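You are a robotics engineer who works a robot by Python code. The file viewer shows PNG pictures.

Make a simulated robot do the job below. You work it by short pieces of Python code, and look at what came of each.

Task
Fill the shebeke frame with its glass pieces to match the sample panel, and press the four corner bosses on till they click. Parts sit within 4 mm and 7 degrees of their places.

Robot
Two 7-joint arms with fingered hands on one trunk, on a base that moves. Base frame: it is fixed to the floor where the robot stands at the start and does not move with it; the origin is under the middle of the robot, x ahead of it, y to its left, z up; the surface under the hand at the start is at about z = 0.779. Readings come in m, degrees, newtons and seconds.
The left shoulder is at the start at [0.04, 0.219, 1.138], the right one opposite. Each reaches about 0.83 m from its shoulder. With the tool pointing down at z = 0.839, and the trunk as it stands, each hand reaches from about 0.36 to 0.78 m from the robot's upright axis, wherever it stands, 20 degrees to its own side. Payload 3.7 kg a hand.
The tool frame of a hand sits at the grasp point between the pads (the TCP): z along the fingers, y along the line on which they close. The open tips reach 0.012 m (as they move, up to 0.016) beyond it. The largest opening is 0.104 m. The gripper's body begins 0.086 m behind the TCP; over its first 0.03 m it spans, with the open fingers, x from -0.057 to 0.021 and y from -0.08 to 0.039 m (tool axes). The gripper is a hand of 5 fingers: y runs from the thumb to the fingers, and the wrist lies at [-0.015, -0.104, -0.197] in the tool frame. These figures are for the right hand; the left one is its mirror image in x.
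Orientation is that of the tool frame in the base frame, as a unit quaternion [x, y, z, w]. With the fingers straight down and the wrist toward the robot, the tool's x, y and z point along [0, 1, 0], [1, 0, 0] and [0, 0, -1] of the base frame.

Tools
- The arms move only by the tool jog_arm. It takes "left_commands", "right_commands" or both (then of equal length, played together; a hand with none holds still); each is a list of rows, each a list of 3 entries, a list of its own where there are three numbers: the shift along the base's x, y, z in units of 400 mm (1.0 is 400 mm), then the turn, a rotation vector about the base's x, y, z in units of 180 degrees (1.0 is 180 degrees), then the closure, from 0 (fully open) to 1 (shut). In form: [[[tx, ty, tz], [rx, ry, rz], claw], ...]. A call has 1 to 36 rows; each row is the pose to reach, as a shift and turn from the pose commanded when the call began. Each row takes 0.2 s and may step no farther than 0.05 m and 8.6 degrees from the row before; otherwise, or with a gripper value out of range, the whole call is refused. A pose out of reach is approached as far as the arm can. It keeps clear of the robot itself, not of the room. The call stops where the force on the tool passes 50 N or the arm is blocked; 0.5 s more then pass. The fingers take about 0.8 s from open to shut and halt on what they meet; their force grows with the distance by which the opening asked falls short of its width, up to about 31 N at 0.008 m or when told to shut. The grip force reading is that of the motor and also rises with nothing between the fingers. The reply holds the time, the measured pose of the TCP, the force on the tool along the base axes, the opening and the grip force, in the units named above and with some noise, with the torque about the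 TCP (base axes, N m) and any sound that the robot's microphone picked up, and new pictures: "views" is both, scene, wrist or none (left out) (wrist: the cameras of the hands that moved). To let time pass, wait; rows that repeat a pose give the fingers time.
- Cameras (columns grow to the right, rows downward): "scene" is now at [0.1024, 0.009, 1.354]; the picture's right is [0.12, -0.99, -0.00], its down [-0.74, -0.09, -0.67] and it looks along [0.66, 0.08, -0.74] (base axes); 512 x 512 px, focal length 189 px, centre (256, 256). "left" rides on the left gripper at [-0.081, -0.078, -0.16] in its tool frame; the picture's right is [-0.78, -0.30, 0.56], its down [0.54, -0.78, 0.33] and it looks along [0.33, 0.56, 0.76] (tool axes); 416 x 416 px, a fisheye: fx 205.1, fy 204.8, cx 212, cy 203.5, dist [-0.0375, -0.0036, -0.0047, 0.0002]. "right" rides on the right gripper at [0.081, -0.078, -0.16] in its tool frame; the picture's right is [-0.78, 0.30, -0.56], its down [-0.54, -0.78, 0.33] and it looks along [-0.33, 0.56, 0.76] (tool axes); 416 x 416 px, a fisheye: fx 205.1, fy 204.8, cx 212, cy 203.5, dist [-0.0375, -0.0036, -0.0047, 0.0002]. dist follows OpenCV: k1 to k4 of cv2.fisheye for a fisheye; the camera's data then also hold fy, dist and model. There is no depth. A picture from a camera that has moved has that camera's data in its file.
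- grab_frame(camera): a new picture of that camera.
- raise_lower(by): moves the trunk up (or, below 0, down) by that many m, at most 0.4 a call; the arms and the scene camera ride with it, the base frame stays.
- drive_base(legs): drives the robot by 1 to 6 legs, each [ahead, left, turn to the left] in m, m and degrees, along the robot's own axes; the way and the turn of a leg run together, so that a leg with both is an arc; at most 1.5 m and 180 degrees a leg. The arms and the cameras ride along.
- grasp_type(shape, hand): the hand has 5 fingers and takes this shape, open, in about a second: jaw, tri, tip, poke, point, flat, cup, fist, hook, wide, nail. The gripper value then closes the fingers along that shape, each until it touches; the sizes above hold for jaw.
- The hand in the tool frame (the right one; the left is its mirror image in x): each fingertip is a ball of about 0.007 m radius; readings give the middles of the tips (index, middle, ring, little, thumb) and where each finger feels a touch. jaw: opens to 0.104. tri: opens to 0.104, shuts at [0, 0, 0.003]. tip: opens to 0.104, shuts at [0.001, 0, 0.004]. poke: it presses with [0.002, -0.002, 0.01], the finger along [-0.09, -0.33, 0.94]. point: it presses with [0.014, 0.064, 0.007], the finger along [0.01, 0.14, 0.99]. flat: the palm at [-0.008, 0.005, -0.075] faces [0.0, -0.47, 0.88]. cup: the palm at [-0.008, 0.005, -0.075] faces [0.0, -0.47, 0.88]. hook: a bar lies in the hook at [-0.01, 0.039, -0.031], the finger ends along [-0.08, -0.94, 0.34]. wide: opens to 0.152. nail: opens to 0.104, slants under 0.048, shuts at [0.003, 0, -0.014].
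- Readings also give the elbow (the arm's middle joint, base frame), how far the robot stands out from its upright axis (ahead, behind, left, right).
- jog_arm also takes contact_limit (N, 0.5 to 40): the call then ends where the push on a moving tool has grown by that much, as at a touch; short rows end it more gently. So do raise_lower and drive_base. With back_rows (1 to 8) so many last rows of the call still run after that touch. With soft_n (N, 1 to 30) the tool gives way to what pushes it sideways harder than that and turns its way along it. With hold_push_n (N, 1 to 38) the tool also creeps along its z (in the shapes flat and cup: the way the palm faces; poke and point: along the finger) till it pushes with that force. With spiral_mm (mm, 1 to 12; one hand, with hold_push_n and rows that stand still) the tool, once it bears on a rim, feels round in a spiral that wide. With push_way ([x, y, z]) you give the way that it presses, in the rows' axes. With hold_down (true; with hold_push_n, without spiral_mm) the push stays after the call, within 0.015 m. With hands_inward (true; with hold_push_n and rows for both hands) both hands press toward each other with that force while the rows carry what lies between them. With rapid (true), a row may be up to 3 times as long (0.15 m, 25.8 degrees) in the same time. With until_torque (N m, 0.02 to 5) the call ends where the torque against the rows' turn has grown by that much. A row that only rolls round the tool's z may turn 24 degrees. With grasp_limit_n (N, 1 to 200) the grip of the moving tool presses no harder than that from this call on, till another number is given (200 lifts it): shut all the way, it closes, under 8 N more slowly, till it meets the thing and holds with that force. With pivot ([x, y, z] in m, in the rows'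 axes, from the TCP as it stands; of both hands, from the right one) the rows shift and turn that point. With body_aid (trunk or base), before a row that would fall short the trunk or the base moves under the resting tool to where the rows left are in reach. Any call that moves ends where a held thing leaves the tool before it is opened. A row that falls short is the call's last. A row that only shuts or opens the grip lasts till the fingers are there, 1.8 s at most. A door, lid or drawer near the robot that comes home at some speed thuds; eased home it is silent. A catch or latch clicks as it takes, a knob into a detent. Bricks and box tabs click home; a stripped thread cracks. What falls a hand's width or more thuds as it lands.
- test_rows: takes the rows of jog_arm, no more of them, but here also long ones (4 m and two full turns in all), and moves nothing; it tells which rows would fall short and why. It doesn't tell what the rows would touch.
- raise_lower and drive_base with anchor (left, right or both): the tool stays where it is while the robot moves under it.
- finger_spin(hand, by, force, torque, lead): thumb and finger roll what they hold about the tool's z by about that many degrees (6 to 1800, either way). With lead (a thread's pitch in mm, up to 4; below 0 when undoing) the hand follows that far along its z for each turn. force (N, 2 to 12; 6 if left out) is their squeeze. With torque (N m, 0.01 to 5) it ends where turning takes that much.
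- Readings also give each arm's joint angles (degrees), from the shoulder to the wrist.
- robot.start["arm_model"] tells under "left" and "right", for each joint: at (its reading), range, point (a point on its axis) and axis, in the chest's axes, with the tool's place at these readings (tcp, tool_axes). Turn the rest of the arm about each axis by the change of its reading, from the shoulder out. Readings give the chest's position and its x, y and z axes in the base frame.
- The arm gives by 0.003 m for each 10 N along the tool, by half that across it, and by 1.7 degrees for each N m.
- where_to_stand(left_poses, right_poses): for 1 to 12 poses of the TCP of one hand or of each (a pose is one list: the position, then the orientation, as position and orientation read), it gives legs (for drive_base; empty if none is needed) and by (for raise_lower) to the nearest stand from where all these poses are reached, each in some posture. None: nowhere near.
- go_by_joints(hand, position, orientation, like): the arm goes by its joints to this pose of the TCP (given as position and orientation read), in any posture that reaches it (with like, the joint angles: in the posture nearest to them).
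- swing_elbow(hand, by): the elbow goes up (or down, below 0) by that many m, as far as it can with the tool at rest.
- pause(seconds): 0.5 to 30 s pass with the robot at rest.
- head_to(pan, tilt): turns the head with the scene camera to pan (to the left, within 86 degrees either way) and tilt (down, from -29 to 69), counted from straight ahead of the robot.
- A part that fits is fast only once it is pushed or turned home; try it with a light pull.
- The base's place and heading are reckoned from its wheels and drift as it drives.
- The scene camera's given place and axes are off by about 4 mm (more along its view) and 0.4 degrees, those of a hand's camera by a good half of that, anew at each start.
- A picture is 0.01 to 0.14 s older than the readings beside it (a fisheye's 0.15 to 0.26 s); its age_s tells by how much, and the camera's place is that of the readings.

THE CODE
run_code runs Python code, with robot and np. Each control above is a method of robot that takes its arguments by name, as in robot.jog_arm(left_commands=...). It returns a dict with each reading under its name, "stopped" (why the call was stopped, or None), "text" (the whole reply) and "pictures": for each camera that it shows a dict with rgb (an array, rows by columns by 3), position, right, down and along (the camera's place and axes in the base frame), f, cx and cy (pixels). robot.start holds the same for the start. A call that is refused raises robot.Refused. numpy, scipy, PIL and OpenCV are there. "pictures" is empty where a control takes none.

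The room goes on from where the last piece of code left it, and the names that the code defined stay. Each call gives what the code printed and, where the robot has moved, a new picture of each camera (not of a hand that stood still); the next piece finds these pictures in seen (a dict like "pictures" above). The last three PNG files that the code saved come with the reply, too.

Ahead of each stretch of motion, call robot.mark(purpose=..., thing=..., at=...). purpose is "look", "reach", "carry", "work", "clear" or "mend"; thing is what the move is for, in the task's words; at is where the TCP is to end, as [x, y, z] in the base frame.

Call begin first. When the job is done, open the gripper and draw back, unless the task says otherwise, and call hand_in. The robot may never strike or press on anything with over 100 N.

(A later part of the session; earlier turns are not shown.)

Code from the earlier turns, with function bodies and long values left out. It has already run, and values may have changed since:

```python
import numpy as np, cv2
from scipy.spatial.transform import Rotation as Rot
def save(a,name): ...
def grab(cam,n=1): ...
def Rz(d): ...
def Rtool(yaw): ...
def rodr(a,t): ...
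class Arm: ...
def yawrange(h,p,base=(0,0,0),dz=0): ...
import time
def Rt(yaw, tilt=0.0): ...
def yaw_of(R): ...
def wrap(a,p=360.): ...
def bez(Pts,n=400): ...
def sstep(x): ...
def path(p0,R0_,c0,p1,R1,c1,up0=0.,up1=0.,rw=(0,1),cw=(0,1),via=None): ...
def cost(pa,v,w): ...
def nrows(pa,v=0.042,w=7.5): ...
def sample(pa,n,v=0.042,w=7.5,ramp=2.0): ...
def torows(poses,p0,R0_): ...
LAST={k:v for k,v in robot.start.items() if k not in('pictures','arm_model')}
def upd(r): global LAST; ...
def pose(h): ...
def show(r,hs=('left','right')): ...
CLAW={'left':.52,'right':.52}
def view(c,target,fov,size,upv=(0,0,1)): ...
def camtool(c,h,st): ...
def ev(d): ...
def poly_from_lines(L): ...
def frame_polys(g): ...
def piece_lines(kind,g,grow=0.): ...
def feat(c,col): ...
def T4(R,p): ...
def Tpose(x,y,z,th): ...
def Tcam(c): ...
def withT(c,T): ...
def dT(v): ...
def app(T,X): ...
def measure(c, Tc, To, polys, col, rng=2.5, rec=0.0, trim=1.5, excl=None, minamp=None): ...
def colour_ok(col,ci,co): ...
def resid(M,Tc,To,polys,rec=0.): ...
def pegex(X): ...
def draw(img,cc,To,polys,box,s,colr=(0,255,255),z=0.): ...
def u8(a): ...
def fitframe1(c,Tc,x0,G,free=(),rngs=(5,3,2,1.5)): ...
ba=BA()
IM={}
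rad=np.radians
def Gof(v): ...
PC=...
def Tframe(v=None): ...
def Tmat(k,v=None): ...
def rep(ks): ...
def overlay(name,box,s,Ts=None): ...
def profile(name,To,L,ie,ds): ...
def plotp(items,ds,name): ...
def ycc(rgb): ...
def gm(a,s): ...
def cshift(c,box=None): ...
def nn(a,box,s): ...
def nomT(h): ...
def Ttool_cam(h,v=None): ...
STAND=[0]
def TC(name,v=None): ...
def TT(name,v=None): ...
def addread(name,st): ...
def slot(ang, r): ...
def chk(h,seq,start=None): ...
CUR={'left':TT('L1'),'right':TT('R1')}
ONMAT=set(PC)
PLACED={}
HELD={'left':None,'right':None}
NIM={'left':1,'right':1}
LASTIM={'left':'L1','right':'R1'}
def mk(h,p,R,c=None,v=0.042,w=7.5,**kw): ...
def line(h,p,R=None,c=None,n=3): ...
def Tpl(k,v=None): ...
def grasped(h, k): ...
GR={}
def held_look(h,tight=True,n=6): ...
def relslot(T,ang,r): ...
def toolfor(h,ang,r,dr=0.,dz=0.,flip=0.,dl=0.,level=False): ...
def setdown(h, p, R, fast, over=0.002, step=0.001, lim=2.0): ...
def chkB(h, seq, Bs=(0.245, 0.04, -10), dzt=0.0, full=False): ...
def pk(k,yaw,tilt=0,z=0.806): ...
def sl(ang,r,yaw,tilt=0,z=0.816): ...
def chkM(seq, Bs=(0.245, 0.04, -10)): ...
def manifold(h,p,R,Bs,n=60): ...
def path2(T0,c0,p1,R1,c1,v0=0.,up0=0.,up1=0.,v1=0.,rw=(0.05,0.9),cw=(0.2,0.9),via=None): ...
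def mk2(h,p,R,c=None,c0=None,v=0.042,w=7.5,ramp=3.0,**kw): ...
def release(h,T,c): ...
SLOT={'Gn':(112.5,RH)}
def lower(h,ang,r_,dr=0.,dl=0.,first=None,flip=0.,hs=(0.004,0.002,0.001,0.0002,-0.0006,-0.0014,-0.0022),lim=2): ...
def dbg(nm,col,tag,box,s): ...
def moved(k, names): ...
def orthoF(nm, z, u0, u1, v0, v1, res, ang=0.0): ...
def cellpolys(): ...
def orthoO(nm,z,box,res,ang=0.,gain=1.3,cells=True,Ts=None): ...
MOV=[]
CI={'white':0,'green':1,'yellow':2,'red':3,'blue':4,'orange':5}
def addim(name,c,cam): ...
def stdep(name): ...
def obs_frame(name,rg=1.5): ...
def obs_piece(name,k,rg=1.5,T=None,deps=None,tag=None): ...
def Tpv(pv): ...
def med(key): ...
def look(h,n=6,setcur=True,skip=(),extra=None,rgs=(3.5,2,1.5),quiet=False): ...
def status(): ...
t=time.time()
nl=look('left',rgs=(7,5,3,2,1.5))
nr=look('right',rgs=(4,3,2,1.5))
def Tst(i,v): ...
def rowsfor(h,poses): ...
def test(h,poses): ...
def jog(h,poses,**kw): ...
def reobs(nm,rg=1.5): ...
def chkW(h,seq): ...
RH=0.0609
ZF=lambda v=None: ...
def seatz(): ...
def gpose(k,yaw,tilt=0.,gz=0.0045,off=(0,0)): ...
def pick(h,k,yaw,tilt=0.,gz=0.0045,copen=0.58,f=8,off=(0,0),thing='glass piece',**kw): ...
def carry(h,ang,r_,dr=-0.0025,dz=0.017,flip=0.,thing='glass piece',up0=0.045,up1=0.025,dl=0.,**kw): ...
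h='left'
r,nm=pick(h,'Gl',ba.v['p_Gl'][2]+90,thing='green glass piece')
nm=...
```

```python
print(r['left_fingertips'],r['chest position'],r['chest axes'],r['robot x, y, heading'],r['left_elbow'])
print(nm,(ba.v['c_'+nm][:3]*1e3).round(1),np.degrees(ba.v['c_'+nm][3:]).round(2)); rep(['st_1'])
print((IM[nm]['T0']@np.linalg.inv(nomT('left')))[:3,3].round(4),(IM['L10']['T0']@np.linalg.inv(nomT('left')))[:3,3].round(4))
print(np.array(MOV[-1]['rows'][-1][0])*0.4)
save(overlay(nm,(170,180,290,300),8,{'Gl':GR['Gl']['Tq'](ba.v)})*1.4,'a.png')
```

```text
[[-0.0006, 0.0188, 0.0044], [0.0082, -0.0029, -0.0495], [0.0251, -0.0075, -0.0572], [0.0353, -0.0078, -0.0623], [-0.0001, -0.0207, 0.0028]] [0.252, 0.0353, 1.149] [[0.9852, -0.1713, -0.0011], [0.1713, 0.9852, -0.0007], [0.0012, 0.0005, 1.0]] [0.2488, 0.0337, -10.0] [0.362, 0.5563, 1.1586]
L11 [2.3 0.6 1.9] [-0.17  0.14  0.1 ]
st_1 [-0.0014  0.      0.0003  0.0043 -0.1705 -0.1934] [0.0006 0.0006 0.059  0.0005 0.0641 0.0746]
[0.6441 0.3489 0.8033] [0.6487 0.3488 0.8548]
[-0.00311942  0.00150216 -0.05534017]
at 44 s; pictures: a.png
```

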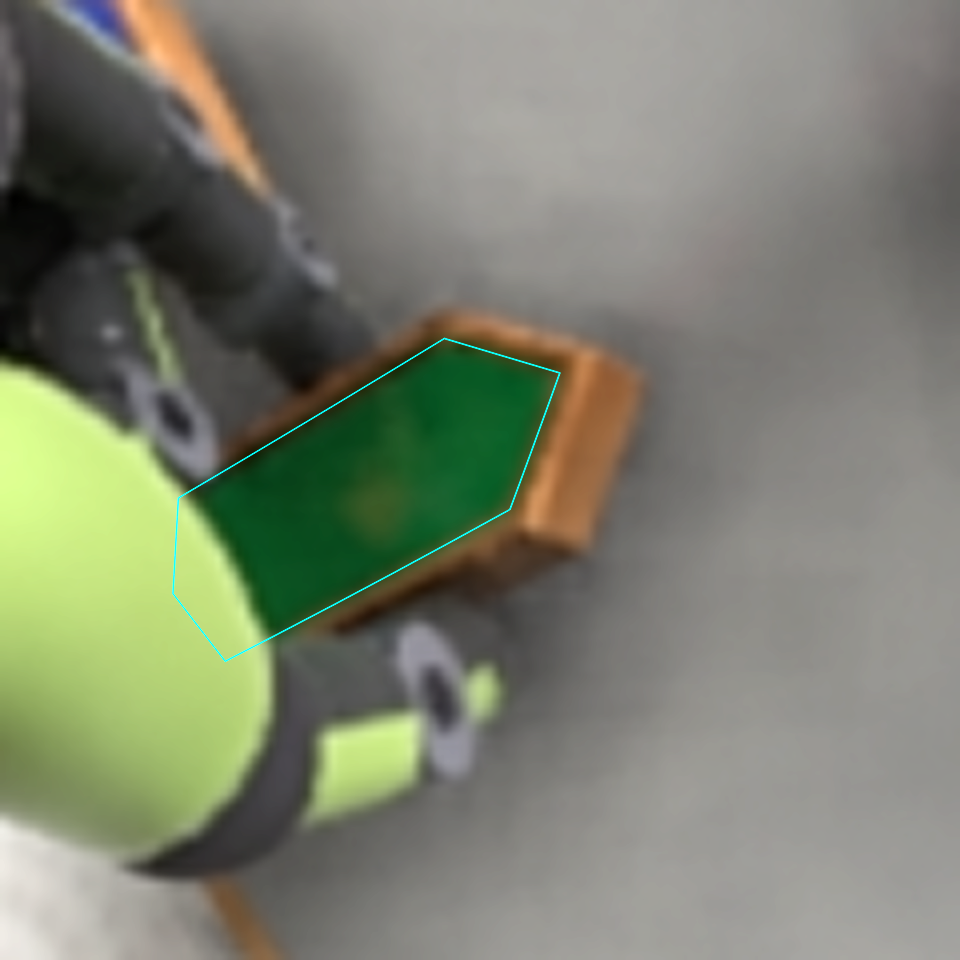

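```python
for nm_ in ('L10','R10'):
    ba.prior['c_'+nm_]=(np.zeros(6),np.array([.004]*3+[rad(.2)]*3)); ba.blocks[(nm_,'read')]['sig']=3.
nm,T=carry(h,*SLOT['Gl'],dz=0.011,thing='green glass piece'); status(); rep(['st_1'])
save(overlay(nm,(120,100,380,360),4,{'Gl':T}),'a.png')
```

```text
t 47.6 stopped None {}
  left [0.6431, -0.0079, 0.8214] yaw 12.7 z [-0.006  0.005 -1.   ] F [-0.5, -0.6, -0.5] open 0.0238 grip 7.8 q [68.8, 16.5, -95.9, 116.3, 35.0, -108.4, 118.8]
L12 tool [ 0.6396 -0.0071  0.8197] yaw 12.88 z [-0.005  0.005 -1.   ] vs expected mm [ 0.  -1.7 -4.5] deg [0.42 0.17 0.05]
    {'frame': (1257, 0.11), 'Gr': (63, 0.05), 'Br': (97, 0.1), 'Bf': (44, 0.23), 'Yr': (41, 0.07), 'star': (70, 0.17), 'Rr': (104, 0.1), 'Rf': (45, 0.21), 's_Yl#0': (84, 0.09), 'h_Gl#12': (99, 0.13)} read [ 0.8 -0.7  1.7  0.2 -0.1 -0.9]
  slip mm [0.49 0.11 0.01] deg [-0.03 -0.65  0.68] sd [0.88 1.23 0.81] piece z axis [0.001 0.004 1.   ]
REL (out,left,up,deg) [-0.35 -0.35  6.67  0.75]
placed {'Gn': [0.69, -1.09, 1.98], 'Yl': [0.8, 0.11, -0.67]} dzp [0.008]
st_1 [-0.0026  0.0002  0.0289 -0.0001  0.0254 -0.0882] [0.0006 0.0006 0.0651 0.0005 0.066  0.072 ]
at 48 s; pictures: scene, left, a.png
```

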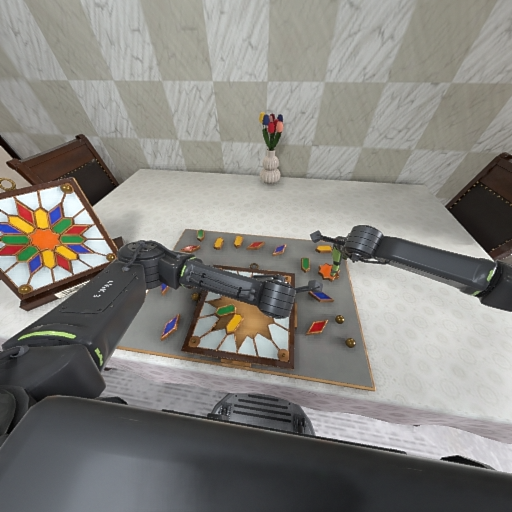

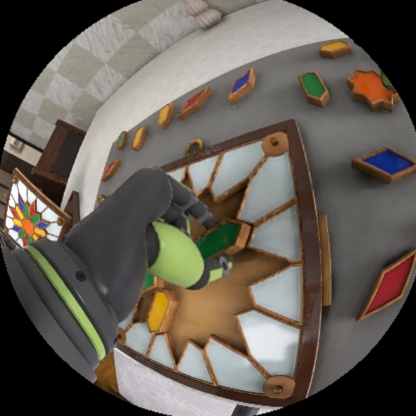

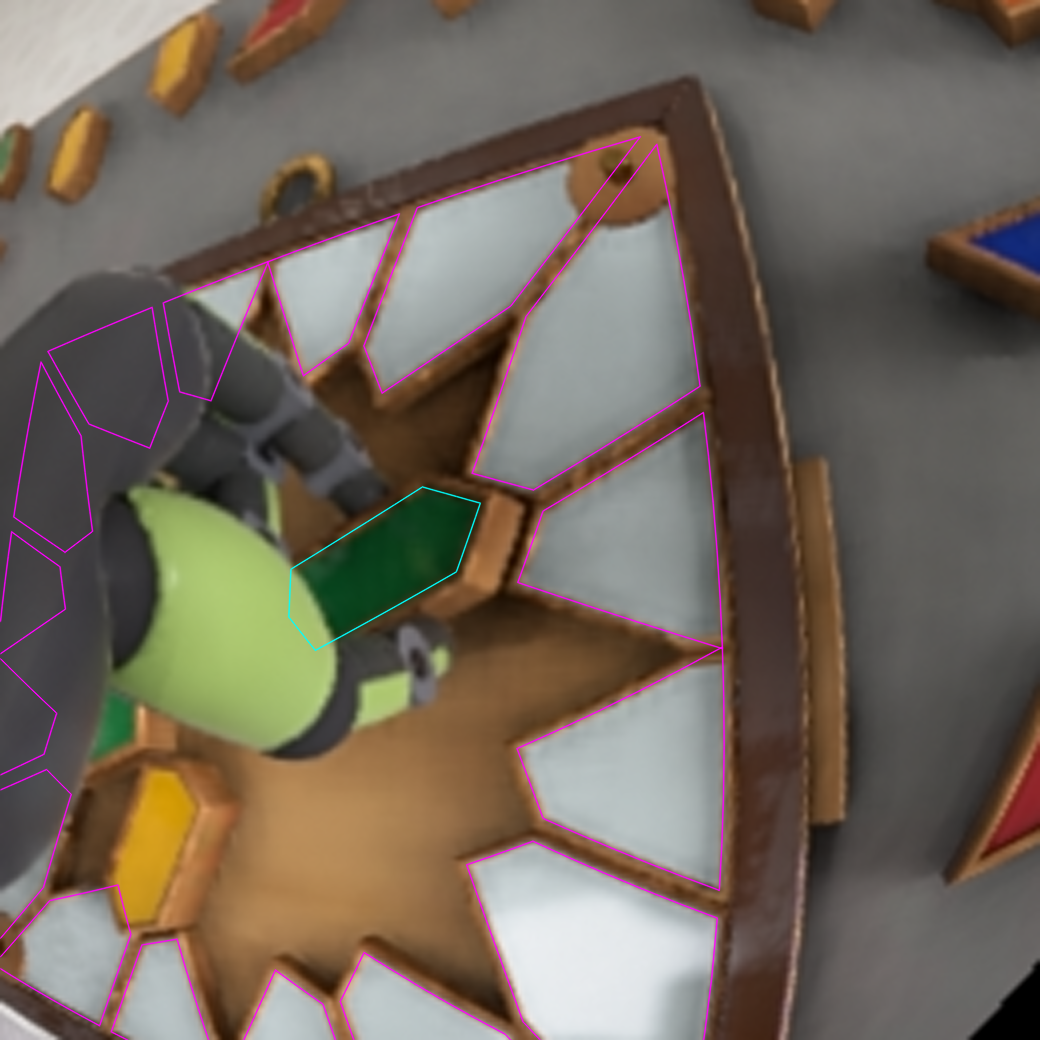

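```python
def lower(h,ang,r_,dr=0.0004,dl=0.,first=-0.001,flip=0.,lim=2,over=0.002):
    p,R=toolfor(h,ang,r_,dr=dr,dl=dl,flip=flip); p1,_=toolfor(h,ang,r_,dr=first,dl=dl,flip=flip); z0=CUR[h][2,3]; H=z0-p[2]; ps=[]
    z=H-0.001
    while z>0.0042: ps.append((p1+[0,0,z],R,1.0)); z-=0.003
    ps.append(((p1+p)/2+[0,0,min(0.003,H-0.0005)],R,1.0))
    ps+=[(p+[0,0,dz],R,1.0) for dz in np.arange(0.0016,-over-1e-4,-0.0009) if dz<H]
    return jog(h,ps,contact_limit=lim)
r=lower(h,*SLOT['Gl'],first=-0.0007)
nm,T=held_look(h); print('REL',relslot(T,*SLOT['Gl']))
def movlog(n=8):
    for i,m in enumerate(MOV[-n:]):
        h_=m['h']; a=m['im']; b=a[0]+str(int(a[1:])+1)
        prev=[x for x in MOV if x['h']==h_ and x['im']==a]
        if b in IM and m is prev[-1]:
            cmd=sum(np.array(x['rows'][-1][0])*0.4 for x in prev); d=TT(b)[:3,3]-TT(a)[:3,3]; dr_=IM[b]['Tr'][:3,3]-IM[a]['Tr'][:3,3]
            print(a,b,'cmd',(cmd*1e3).round(1),'seen-cmd',((d-cmd)*1e3).round(1),'read-cmd',((dr_-cmd)*1e3).round(1),'stop' if m['stopped'] else '')
movlog()
```

```text
t 49.6 stopped stopped in row 7 (left hand): the force on the tool changed by as much as was asked; the commanded pose now lies on the row's line, as far along as the tool got {}
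  left [0.6423, -0.0074, 0.8133] yaw 11.8 z [-0.001  0.006 -1.   ] F [0.4, -0.5, 1.1] open 0.0239 grip 7.9 q [71.1, 16.2, -99.8, 116.0, 35.9, -105.6, 121.1]
L13 tool [ 0.6389 -0.0068  0.8132] yaw 11.97 z [-0.001  0.006 -1.   ] vs expected mm [-0.8  0.4 -0. ] deg [-0.02  0.13  0.18]
    {'frame': (1273, 0.1), 'Gr': (63, 0.07), 'Br': (100, 0.08), 'Bf': (45, 0.25), 'Yr': (42, 0.05), 'star': (66, 0.14), 'Rr': (100, 0.08), 'Rf': (44, 0.22), 's_Yl#0': (85, 0.11), 'h_Gl#13': (99, 0.09)} read [ 0.3 -0.5  0.2  0.6  0.2 -0.9]
  slip mm [ 0.92  0.18 -0.02] deg [-0.12 -0.95  1.7 ] sd [0.86 1.22 0.81] piece z axis [-0.002  0.009  1.   ]
REL [-0.33 -1.01  0.2   0.93]
Traceback (most recent call last):
  File "code39", line 18, in <module>
    movlog()
    ~~~~~~^^
  File "code39", line 16, in movlog
    cmd=sum(np.array(x['rows'][-1][0])*0.4 for x in prev); d=TT(b)[:3,3]-TT(a)[:3,3]; dr_=IM[b]['Tr'][:3,3]-IM[a]['Tr'][:3,3]
  File "code39", line 16, in <genexpr>
    cmd=sum(np.array(x['rows'][-1][0])*0.4 for x in prev); d=TT(b)[:3,3]-TT(a)[:3,3]; dr_=IM[b]['Tr'][:3,3]-IM[a]['Tr'][:3,3]
                     ~^^^^^^^^
KeyError: 'rows'
at 50 s; pictures: scene, left
```

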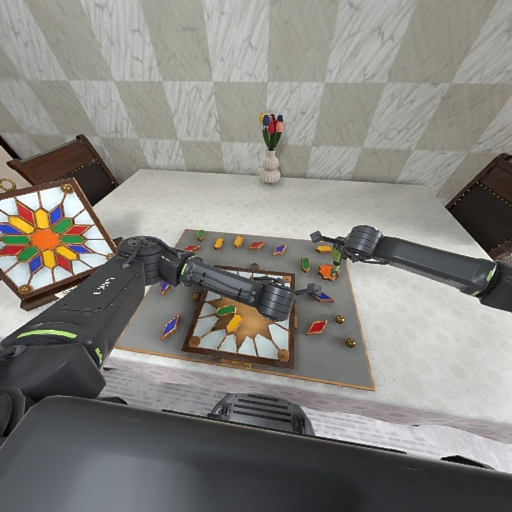

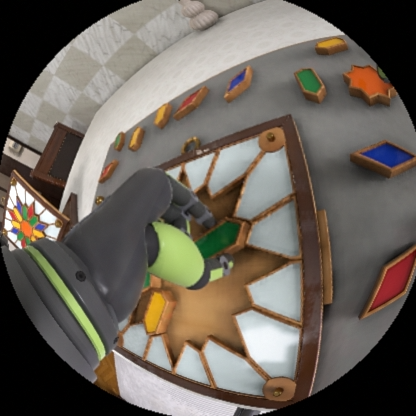

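```python
def letgo(h,T,dr=0.0004,dl=0.,c=0.66,flip=0.,shift=True,thing='glass piece'):
    k=HELD[h]; ang,r_=SLOT[k]; ps=[]
    if shift:
        p,R=toolfor(h,ang,r_,dr=dr,dl=dl,flip=flip); p-=0.0003*R[:,1]; p[2]=CUR[h][2,3]+0.0002; ps=[(p,R,1.0)]
    else: p,R=CUR[h][:3,3].copy(),CUR[h][:3,:3].copy()
    release(h,T,c); r=jog(h,ps+[(p,R,c)]); nm=look(h); status(); return nm
robot.mark(purpose='carry',thing='green glass piece',at=[float(x) for x in CUR[h][:3,3]])
nm=letgo(h,T)
def movlog(n=8):
    M_=[m for m in MOV if 'rows' in m]
    for m in M_[-n:]:
        a=m['im']; b=a[0]+str(int(a[1:])+1); prev=[x for x in M_ if x['im']==a]
        if b in IM and m is prev[-1]:
            cmd=sum(np.array(x['rows'][-1][0])*0.4 for x in prev); d=TT(b)[:3,3]-TT(a)[:3,3]; dr_=IM[b]['Tr'][:3,3]-IM[a]['Tr'][:3,3]
            print(a,b,'cmd',(cmd*1e3).round(1),'seen-cmd',((d-cmd)*1e3).round(1),'read-cmd',((dr_-cmd)*1e3).round(1),'stop' if m['stopped'] else '')
movlog()
for tl in (20,25,30):
    p,R=gpose('Gf',ba.v['p_Gf'][2]+90-360,tl); print(tl,p.round(3),chkW('left',[(CUR[h][:3,3]+[0,0,.05],CUR[h][:3,:3]),(p+[0,0,.04],R),(p,R),sl(-112.5,RH,-33.2,tl,z=.86),sl(-112.5,RH,-33.2,tl)]))
for tl in (10,15,20):
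    p,R=gpose('Yf1',ba.v['p_Yf1'][2]-90,tl); print('Yf1',tl,p.round(3),chkW('left',[(CUR[h][:3,3]+[0,0,.05],CUR[h][:3,:3]),(p+[0,0,.04],R),(p,R),sl(-22.5,RH,-123.2,tl,z=.86),sl(-22.5,RH,-123.2,tl)]))
    p,R=gpose('Yf2',ba.v['p_Yf2'][2]+90-360,tl); print('Yf2',tl,p.round(3),chkW('left',[(CUR[h][:3,3]+[0,0,.05],CUR[h][:3,:3]),(p+[0,0,.04],R),(p,R),sl(-157.5,RH,-78.2,tl,z=.86),sl(-157.5,RH,-78.2,tl)]))
```

```text
t 51.0 stopped None {}
  left [0.6425, -0.0087, 0.8142] yaw 11.0 z [-0.001 -0.002 -1.   ] F [0.1, 0.9, 0.7] open 0.0347 grip 0.1 q [71.3, 16.6, -99.7, 116.3, 35.7, -104.8, 120.3]
L14 tool [ 0.6397 -0.0077  0.8141] yaw 11.12 z [-0.003 -0.001 -1.   ] vs expected mm [-0.1 -0.3  0.7] deg [-0.39  0.11  0.08]
    {'frame': (1273, 0.1), 'Gr': (63, 0.06), 'Br': (103, 0.08), 'Bf': (44, 0.24), 'Yr': (49, 0.07), 'star': (73, 0.15), 'Rr': (103, 0.09), 'Rf': (47, 0.24), 's_Yl#0': (84, 0.08), 's_Gl#0': (101, 0.08)} read [ 0.6  0.3  0.4  0.7  0.3 -0.7]
placed {'Gn': [0.66, -1.08, 1.98], 'Yl': [0.79, 0.07, -0.76], 'Gl': [0.14, -0.45, 0.6]} dzp [0.0081]
L10 L11 cmd [ -3.1   1.5 -55.3] seen-cmd [-1.9 -0.9 -1.8] read-cmd [ 1.2 -1.1  3.3] 
L11 L12 cmd [  -1.9 -353.9   19.7] seen-cmd [ 0.4 -1.5 -3.2] read-cmd [ 0.3 -1.3 -1.6] 
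L12 L13 cmd [ 0.5 -0.7 -8.7] seen-cmd [-1.2  1.   2.2] read-cmd [-1.3  1.2  0.6] stop
L13 L14 cmd [ 0.8 -0.6  0.2] seen-cmd [-0.1 -0.3  0.6] read-cmd [-0.6 -0.7  0.7] 
20 [0.978 0.248 0.805] left hand would fall short: row 3 (row 3: the arm is stretched; short by 0.01 m and 0.0 degrees; another posture of the arm reaches the last pose; with body_aid the robot looks for a place from which the rows are in reach)
25 [0.978 0.247 0.805] every row is in reach
30 [0.978 0.247 0.805] every row is in reach
Yf1 10 [0.92  0.164 0.805] left hand would fall short: row 3 (row 3: joint 4 at its end (1 is at the shoulder); short by 0.01 m and 0.0 degrees; another posture of the arm reaches the last pose; with body_aid the robot looks for a place from which the rows are in reach)
Yf2 10 [0.929 0.082 0.805] left hand would fall short: row 2, 3 (row 2: the arm is stretched; short by 0.007 m and 2.0 degrees; another posture of the arm reaches the last pose; with body_aid the robot looks for a place from which the rows are in reach)
Yf1 15 [0.92  0.164 0.805] every row is in reach
Yf2 15 [0.929 0.082 0.805] every row is in reach
Yf1 20 [0.92  0.165 0.805] every row is in reach
Yf2 20 [0.929 0.082 0.805] left hand would fall short: row 4 (row 4: joint 4 at its end (1 is at the shoulder); short by 0.012 m and 1.0 degrees; another posture of the arm reaches the last pose; with body_aid the robot looks for a place from which the rows are in reach)
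at 51 s; pictures: scene, left
```

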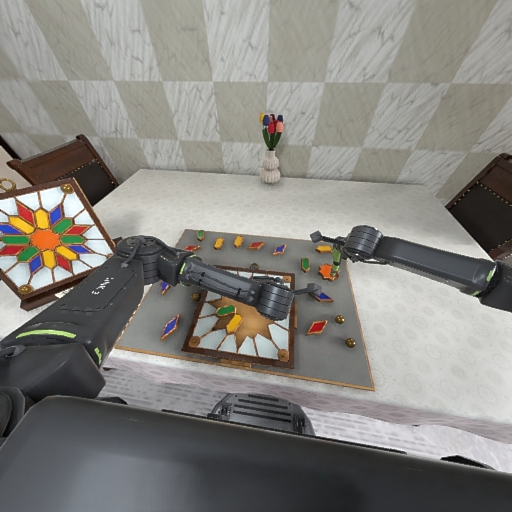

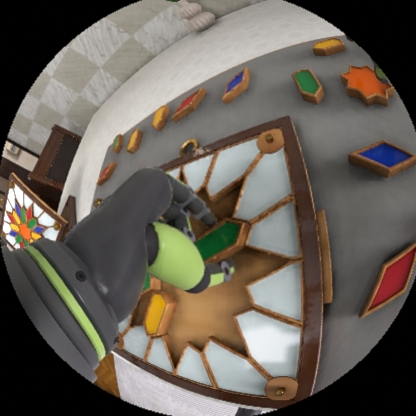

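```python
def goto(h,k,yaw,tilt=0.,hz=0.032,copen=0.56,thing='glass piece',v0=0.02,up0=0.04,up1=0.025,gz=0.0045,**kw):
    p,R=gpose(k,yaw,tilt,gz); ps=mk2(h,p+[0,0,hz],R,copen,v0=v0,up0=up0,up1=up1,**kw); tx=test(h,ps)
    if not tx.startswith('every'): print(tx); return None
    robot.mark(purpose='reach',thing=thing,at=[float(x) for x in p]); jog(h,ps)
    nm=look(h,skip=(k,),extra=lambda nm:[ (obs_piece(nm,k,rg),ba.solve(['p_'+k],it=2) if (nm,k) in ba.blocks else 0) for rg in (4,2.5,1.5)])
    print('  ',k,ba.v['p_'+k].round(4),'piece in tool mm',((np.linalg.inv(CUR[h])@Tmat(k))[:3,3]*1e3).round(1)); return nm
def matov(nm,box=(110,120,330,340),s=4): return overlay(nm,box,s,{k:Tmat(k) for k in ONMAT})
nm=goto(h,'Gf',ba.v['p_Gf'][2]+90-360,26,thing='green glass piece')
if nm: save(matov(nm,(130,100,416,380)),'a.png')
```

```text
t 55.9 stopped None {}
  left [0.9815, 0.2449, 0.8363] yaw -83.9 z [ 0.437  0.045 -0.899] F [-0.1, -0.1, 0.0] open 0.0436 grip 0.0 q [74.6, 37.5, -84.4, 38.2, 124.2, -49.7, -100.5]
L15 tool [0.978  0.2469 0.8358] yaw -83.89 z [ 0.435  0.045 -0.899] vs expected mm [-0.  -0.6 -1. ] deg [-0.11  0.07 -0.22]
    {'frame': (62, 0.1), 'Yf2': (71, 0.08), 'Yf1': (96, 0.08), 'Rfl': (97, 0.08), 'Bf': (29, 0.17), 'Rf': (38, 0.43), 'Gf': (94, 0.09)} read [-0.5 -1.3  0.5  0.1 -0.6  0.1]
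   Gf [  0.9795   0.2485 186.6242] piece in tool mm [-11.3  -1.4  27. ]
at 56 s; pictures: scene, left, a.png
```

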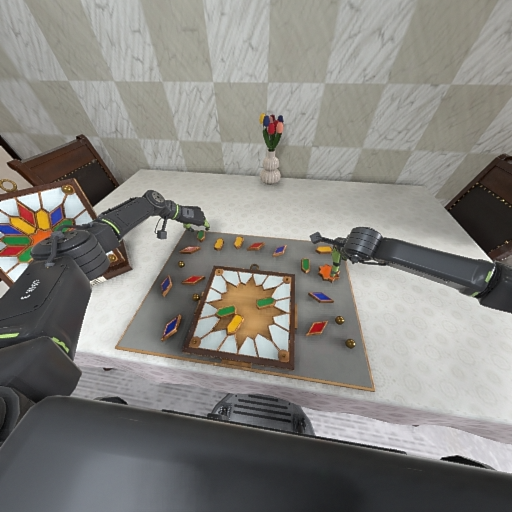

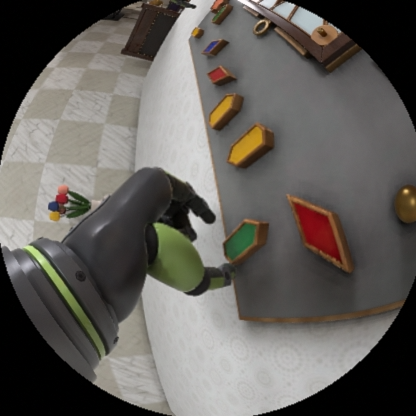

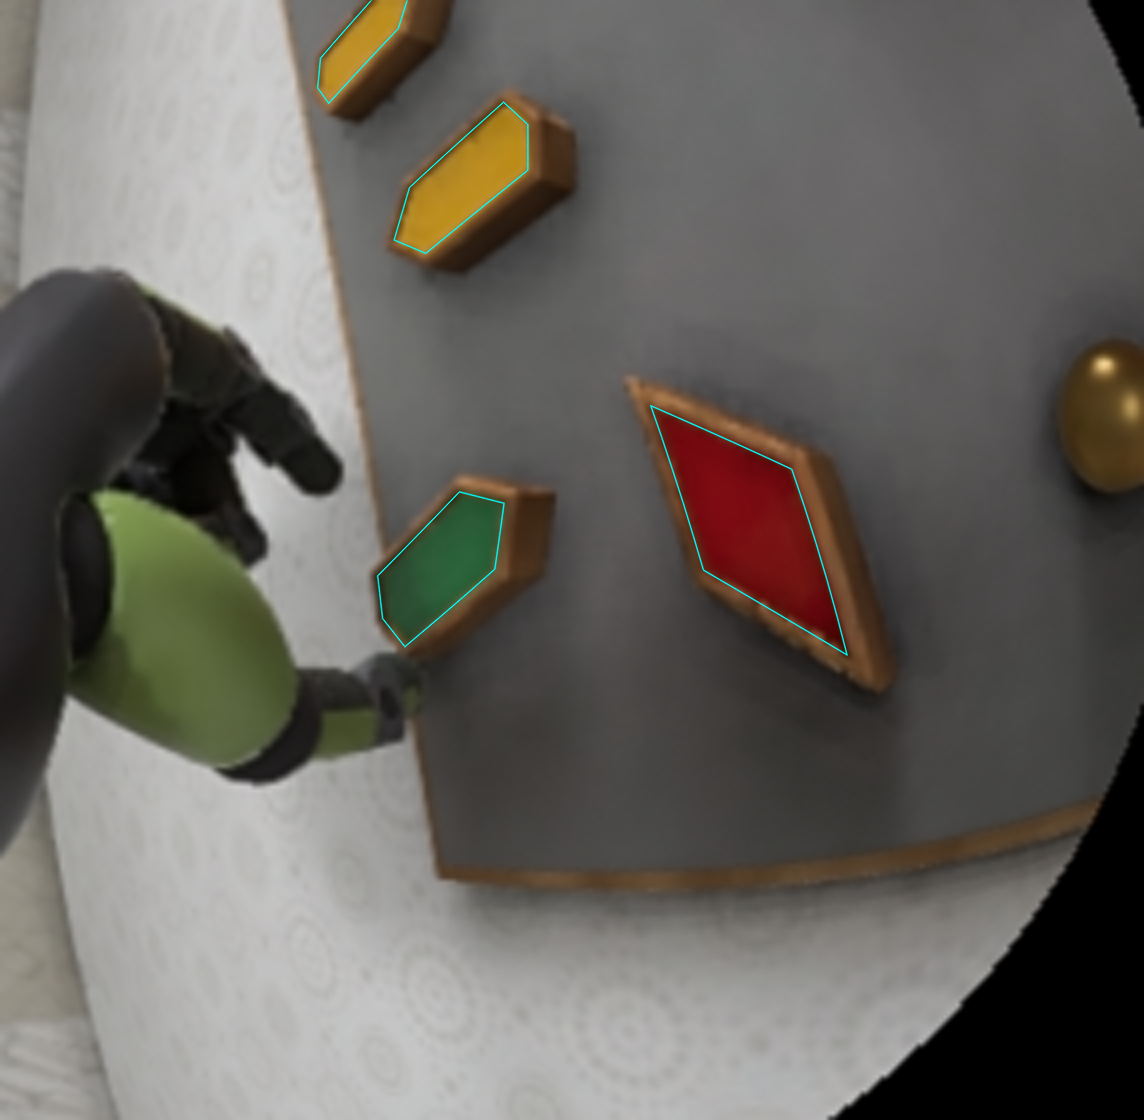

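```python
r,nm=pick(h,'Gf',ba.v['p_Gf'][2]+90-360,26,gz=0.0042,thing='green glass piece'); a=overlay(nm,(170,180,290,300),6,{'Gf':GR['Gf']['Tq'](ba.v)})*1.3; save(a,'a.png')
SLOT['Gf']=(-112.5,RH)
if 0.022<r[h+'_opening']<0.031 and r[h+'_gripper_force']>5:
    nm,T=carry(h,*SLOT['Gf'],dz=0.020,thing='green glass piece'); status()
    if nm: save(overlay(nm,(120,100,380,360),4,{'Gf':T,**{k:Tpl(k) for k in PLACED}}),'b.png')
```

```text
t 58.5 stopped None {}
  left [0.9806, 0.247, 0.8064] yaw -83.4 z [ 0.434  0.048 -0.899] F [-0.2, 0.1, 0.9] open 0.0246 grip 8.1 q [71.2, 34.8, -82.1, 33.2, 124.9, -49.0, -104.5]
  touch [[0.0, 0.0132, 0.0041], None, None, None, [-0.0002, -0.017, 0.0027]]
L16 tool [0.9776 0.2469 0.8059] yaw -83.44 z [ 0.435  0.049 -0.899] vs expected mm [-0.4 -0.4  0.4] deg [-0.09  0.05 -0.06]
    {'Yf2': (72, 0.07), 'Yf1': (99, 0.04), 'Rfl': (180, 0.06), 'Bf': (25, 0.11), 'Rf': (36, 0.24), 'q_Gf#0': (81, 0.12)} read [-0.2  0.7  0.7  0.1  0.1  0.2]
  moved by pinch [ 0.53  0.51 -0.3 ] in tool mm [ 2.7 -2.   0.5] sd [0.6  0.51 0.51]
t 62.9 stopped None {}
  left [0.5979, 0.0005, 0.8369] yaw -33.1 z [ 0.241  0.365 -0.899] F [0.2, 0.4, -0.8] open 0.0245 grip 8.2 q [77.6, 10.9, -109.0, 126.4, 31.2, -106.9, 84.9]
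L17 tool [0.5959 0.     0.8368] yaw -33.03 z [ 0.24   0.366 -0.899] vs expected mm [ 0.5 -0.7  1.1] deg [-0.01 -0.03 -0.09]
    {'frame': (1131, 0.11), 'Gr': (31, 0.06), 'Br': (65, 0.16), 'Bn': (16, 0.18), 'star': (49, 0.1), 'Rr': (110, 0.1), 's_Gn#3': (67, 0.17), 's_Yl#0': (89, 0.11), 's_Gl#0': (42, 0.19), 'h_Gf#17': (84, 0.12)} read [-0.3  1.3  0.4  0.1  0.2  0.1]
  slip mm [ 0.81 -0.13 -0.1 ] deg [ 1.11 -0.44  0.43] sd [0.74 0.42 0.73] piece z axis [-0.013  0.017  1.   ]
REL (out,left,up,deg) [-1.28  0.93 21.09  0.34]
placed {'Gn': [0.62, -1.07, 1.99], 'Yl': [0.77, 0.09, -0.77], 'Gl': [0.25, -0.46, 0.67]} dzp [0.0081]
at 63 s; pictures: scene, left, a.png, b.png
```

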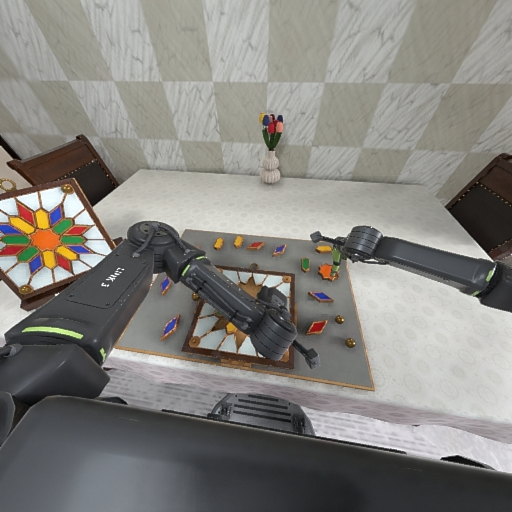

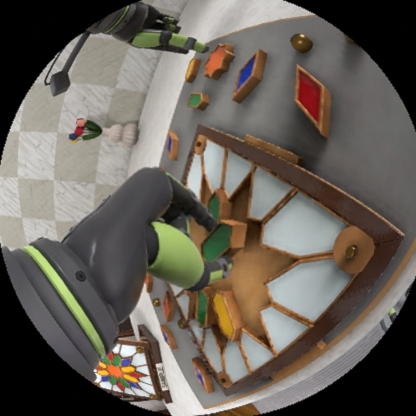

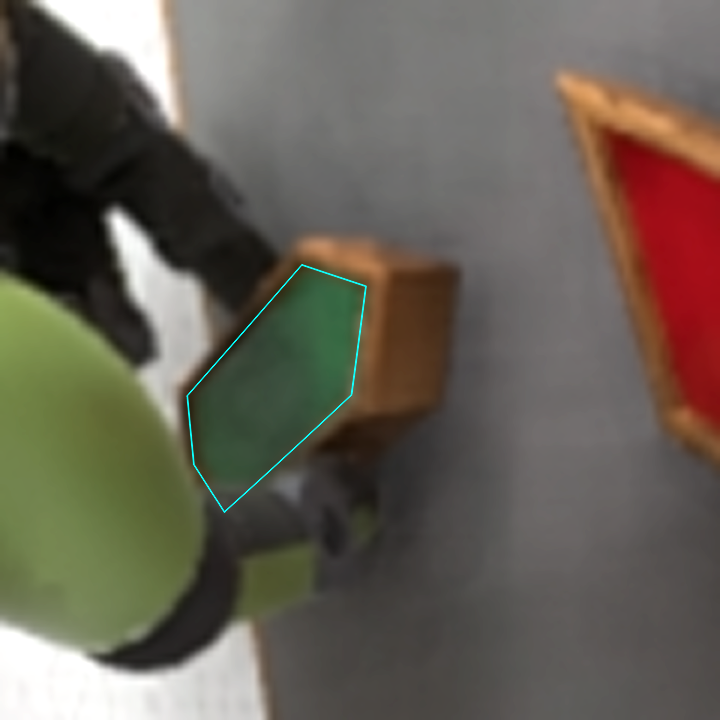

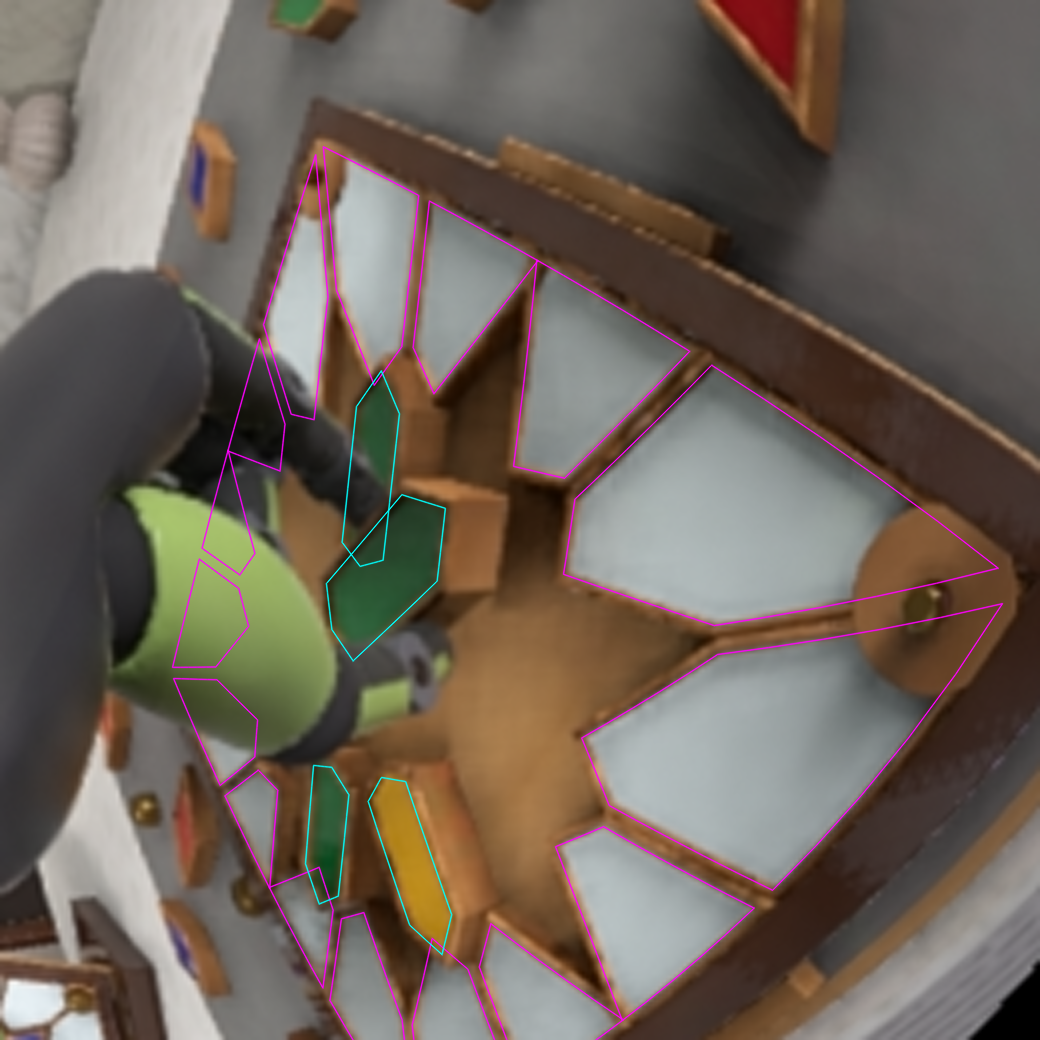

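```python
def lower(h,ang,r_,dr=-0.0012,dl=0.,flip=0.,lim=2,over=0.0022):
    p,R=toolfor(h,ang,r_,dr=dr,dl=dl,flip=flip); H=CUR[h][2,3]-p[2]; ps=[]; z=H-0.0012
    while z>0.0045: ps.append((p+[0,0,z],R,1.0)); z-=0.004 if len(ps)>1 else 0.0025
    ps+=[(p+[0,0,dz],R,1.0) for dz in np.arange(0.003,-over-1e-4,-0.001) if dz<H]
    return jog(h,ps,contact_limit=lim)
r=lower(h,*SLOT['Gf'],dr=-0.0012,dl=-0.0008)
nm,T=held_look(h); print('REL',relslot(T,*SLOT['Gf'])); status()
save(overlay(nm,(160,160,300,300),7,{'Gf':T,**{k:Tpl(k) for k in PLACED}})*1.3,'a.png')
```

```text
t 65.5 stopped stopped in row 10 (left hand): the force on the tool changed by as much as was asked; the commanded pose now lies on the row's line, as far along as the tool got {}
  left [0.5978, 0.0018, 0.816] yaw -33.1 z [ 0.241  0.365 -0.899] F [0.1, 0.2, 1.3] open 0.0242 grip 8.2 q [75.5, 11.0, -111.5, 124.7, 28.1, -105.4, 85.4]
L18 tool [0.5954 0.0027 0.8155] yaw -33.04 z [ 0.24   0.366 -0.899] vs expected mm [ 0.7  0.6 -0.8] deg [ 0.03  0.04 -0.02]
    {'frame': (1154, 0.12), 'Gr': (29, 0.13), 'Br': (62, 0.12), 'star': (46, 0.1), 'Rr': (113, 0.11), 's_Gn#3': (64, 0.11), 's_Yl#0': (93, 0.13), 's_Gl#0': (51, 0.26), 'h_Gf#18': (88, 0.14)} read [0.4 0.3 1.  0.2 0.  0.1]
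  slip mm [0.43 0.1  0.01] deg [ 1.42 -0.34 -0.14] sd [0.72 0.42 0.71] piece z axis [-0.017  0.019  1.   ]
REL [-3.51 -0.73 -0.05 -0.28]
placed {'Gn': [0.59, -1.07, 2.01], 'Yl': [0.76, 0.08, -0.78], 'Gl': [0.26, -0.46, 0.64]} dzp [0.0082]
at 65 s; pictures: scene, left, a.png
```

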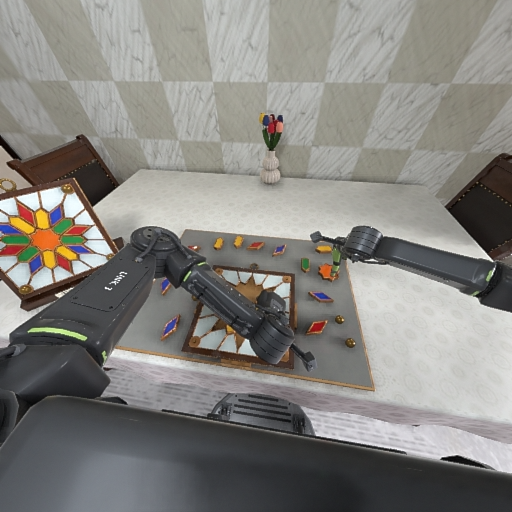

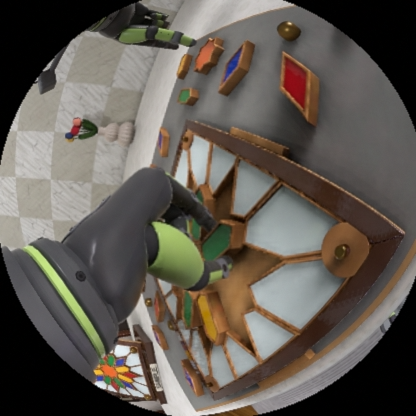

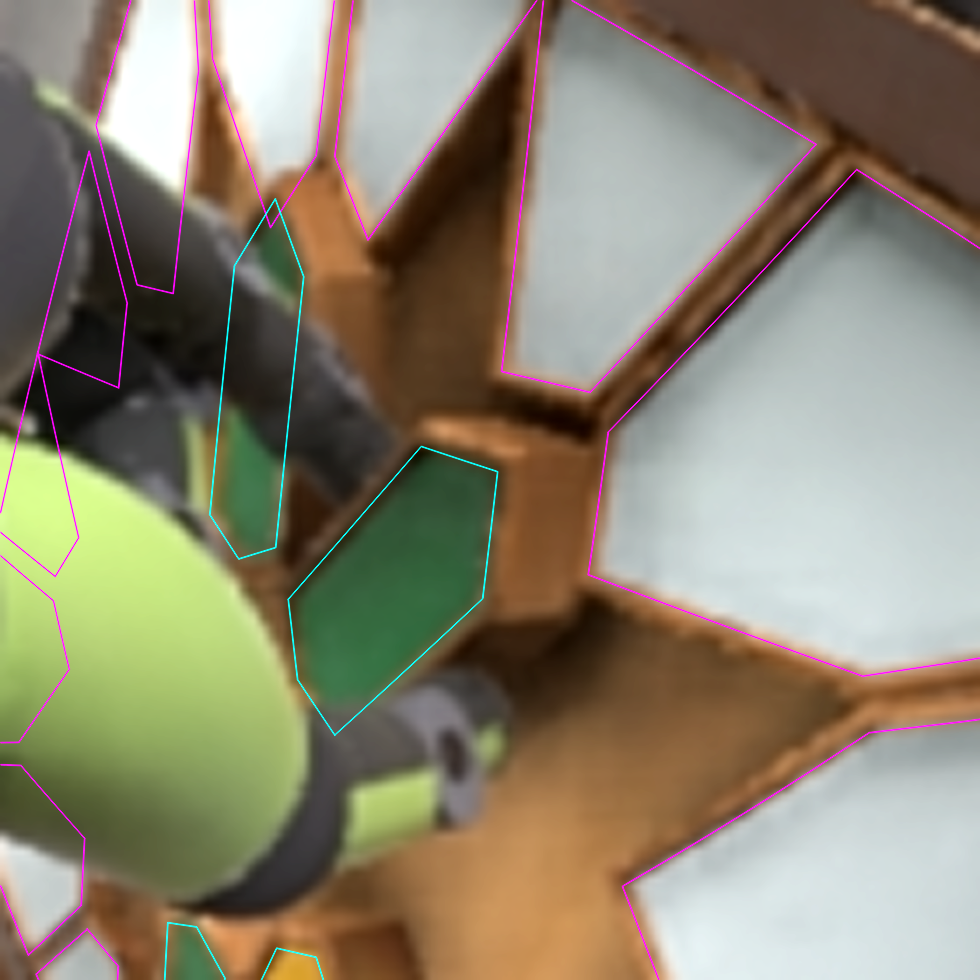

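```python
def slide(h,dr=0.0006,dl=0.,flip=0.,lim=2.5):
    k=HELD[h]; ang,r_=SLOT[k]; p,R=toolfor(h,ang,r_,dr=dr,dl=dl,flip=flip); p[2]=CUR[h][2,3]+0.0003
    n=max(2,int(np.ceil(np.linalg.norm(p-CUR[h][:3,3])/0.0013)))
    jog(h,line(h,p,R,n=n),contact_limit=lim); nm,T=held_look(h); rel=relslot(T,ang,r_); print('REL',rel); return nm,T,rel
def finish(h,T,rel,c=0.66,flip=0.,dr=0.0005):
    bad=rel[0]<-0.1 or abs(rel[1])>0.55 or abs(rel[3])>1.0
    return letgo(h,T,dr=dr,c=c,shift=bad,flip=flip)
nm,T,rel=slide(h)
if abs(rel[0])<2 and abs(rel[1])<1.5: nm=finish(h,T,rel)
movlog(4)
```

```text
t 66.6 stopped None {}
  left [0.5956, -0.0007, 0.8172] yaw -33.1 z [ 0.241  0.365 -0.899] F [-0.2, 1.7, 0.2] open 0.0242 grip 7.6 q [75.3, 10.2, -111.2, 124.2, 28.3, -105.8, 85.4]
L19 tool [ 0.5941 -0.0005  0.8156] yaw -33.04 z [ 0.24   0.366 -0.899] vs expected mm [ 0.3  0.7 -0.2] deg [ 0.04 -0.02 -0.29]
    {'frame': (1159, 0.12), 'Gr': (28, 0.08), 'Br': (63, 0.14), 'star': (45, 0.09), 'Rr': (114, 0.09), 's_Gn#3': (63, 0.12), 's_Yl#0': (92, 0.1), 's_Gl#0': (37, 0.34), 'h_Gf#19': (68, 0.11)} read [-0.2  1.3  1.9  0.3  0.3  0.2]
  slip mm [ 0.12 -0.06 -0.05] deg [ 1.07 -0.67 -1.02] sd [0.86 0.46 0.88] piece z axis [-0.009  0.019  1.   ]
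REL [-0.51 -0.24  0.02 -1.26]
t 68.1 stopped None {}
  left [0.5949, -0.0049, 0.8167] yaw -31.9 z [ 0.231  0.371 -0.899] F [0.5, -0.2, 0.6] open 0.0351 grip 0.0 q [74.9, 9.6, -110.5, 123.7, 29.0, -107.0, 86.0]
L20 tool [ 0.5927 -0.0025  0.8165] yaw -31.76 z [ 0.231  0.373 -0.899] vs expected mm [-0.9 -1.2  0.7] deg [0.08 0.05 0.03]
    {'frame': (1104, 0.13), 'Gr': (27, 0.16), 'Br': (65, 0.15), 'star': (49, 0.1), 'Rr': (116, 0.11), 's_Gn#3': (62, 0.15), 's_Yl#0': (89, 0.13), 's_Gf#0': (95, 0.17)} read [ 1.7 -0.4  1.2  0.2  0.5 -0.6]
placed {'Gn': [0.56, -1.07, 2.09], 'Yl': [0.74, 0.08, -0.85], 'Gl': [0.26, -0.46, 0.57], 'Gf': [1.8, -0.15, 1.47]} dzp [0.0082]
L16 L17 cmd [-382.3 -246.1   29.7] seen-cmd [ 0.6 -0.9  1.4] read-cmd [-0.4 -0.4  0.8] 
L17 L18 cmd [ -1.5   0.9 -23.1] seen-cmd [1.  1.7 1.8] read-cmd [1.4 0.4 2.2] stop
L18 L19 cmd [-1.6 -3.8  0.3] seen-cmd [ 0.4  0.7 -0.2] read-cmd [-0.6  1.3  0.9] 
L19 L20 cmd [-0.5 -0.8  0.2] seen-cmd [-0.8 -1.2  0.7] read-cmd [-0.2 -3.4 -0.7]
at 68 s; pictures: scene, left
```

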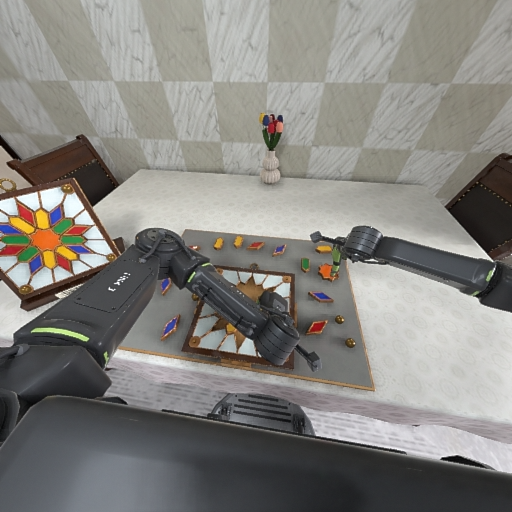

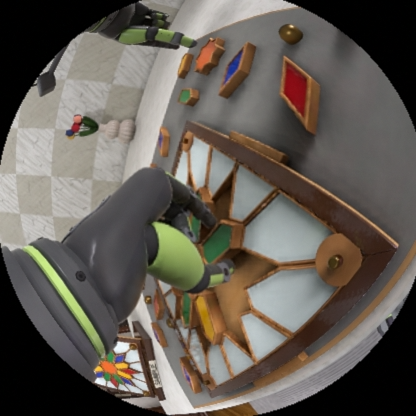

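```python
nm=goto(h,'Yf1',ba.v['p_Yf1'][2]-90,16,thing='yellow glass piece')
if nm:
    save(matov(nm,(130,100,416,380),3),'a.png')
    r,nm=pick(h,'Yf1',ba.v['p_Yf1'][2]-90,16,gz=0.004,thing='yellow glass piece'); a=overlay(nm,(170,180,290,300),6,{'Yf1':GR['Yf1']['Tq'](ba.v)})*1.3; save(a,'b.png')
SLOT['Yf1']=(-22.5,RH)
```

```text
t 72.0 stopped None {}
  left [0.9244, 0.1611, 0.8362] yaw -101.2 z [ 0.273 -0.056 -0.96 ] F [0.5, 0.1, -0.2] open 0.0437 grip 0.0 q [78.7, 31.9, -90.9, 40.5, 128.6, -63.4, -101.7]
L21 tool [0.9211 0.1627 0.8361] yaw -101.18 z [ 0.269 -0.056 -0.961] vs expected mm [ 0.9 -1.5 -1.4] deg [-0.14  0.06  0.06]
    {'frame': (633, 0.1), 'Yf2': (37, 0.08), 'Rfl': (132, 0.09), 'Bf': (37, 0.19), 'Rf': (49, 0.13), 'Yf1': (103, 0.09)} read [-0.4 -0.7  0.   0.  -1.   0.3]
   Yf1 [  0.9217   0.1651 -11.2621] piece in tool mm [-8.1 -2.5 28.6]
t 74.6 stopped None {}
  left [0.9226, 0.1646, 0.8071] yaw -101.2 z [ 0.273 -0.056 -0.96 ] F [-0.2, -0.3, -0.5] open 0.0251 grip 8.7 q [76.1, 30.1, -92.4, 36.3, 131.4, -62.1, -106.2]
  touch [[-0.0008, 0.0131, 0.0043], None, None, None, [-0.0002, -0.0172, 0.004]]
L22 tool [0.92   0.166  0.8063] yaw -101.14 z [ 0.271 -0.055 -0.961] vs expected mm [-0.5  1.7  0.6] deg [-0.13 -0.02  0.12]
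    {'frame': (540, 0.11), 'Yf2': (24, 0.12), 'Rfl': (150, 0.1), 'Bf': (32, 0.11), 'Rf': (46, 0.09), 'q_Yf1#0': (86, 0.11)} read [ 0.2 -0.7  0.8  0.2 -0.6  0.2]
  moved by pinch [ 0.83  2.46 -0.81] in tool mm [ 2.  -2.   0.6] sd [0.41 0.43 0.49]
at 75 s; pictures: scene, left, a.png, b.png
```

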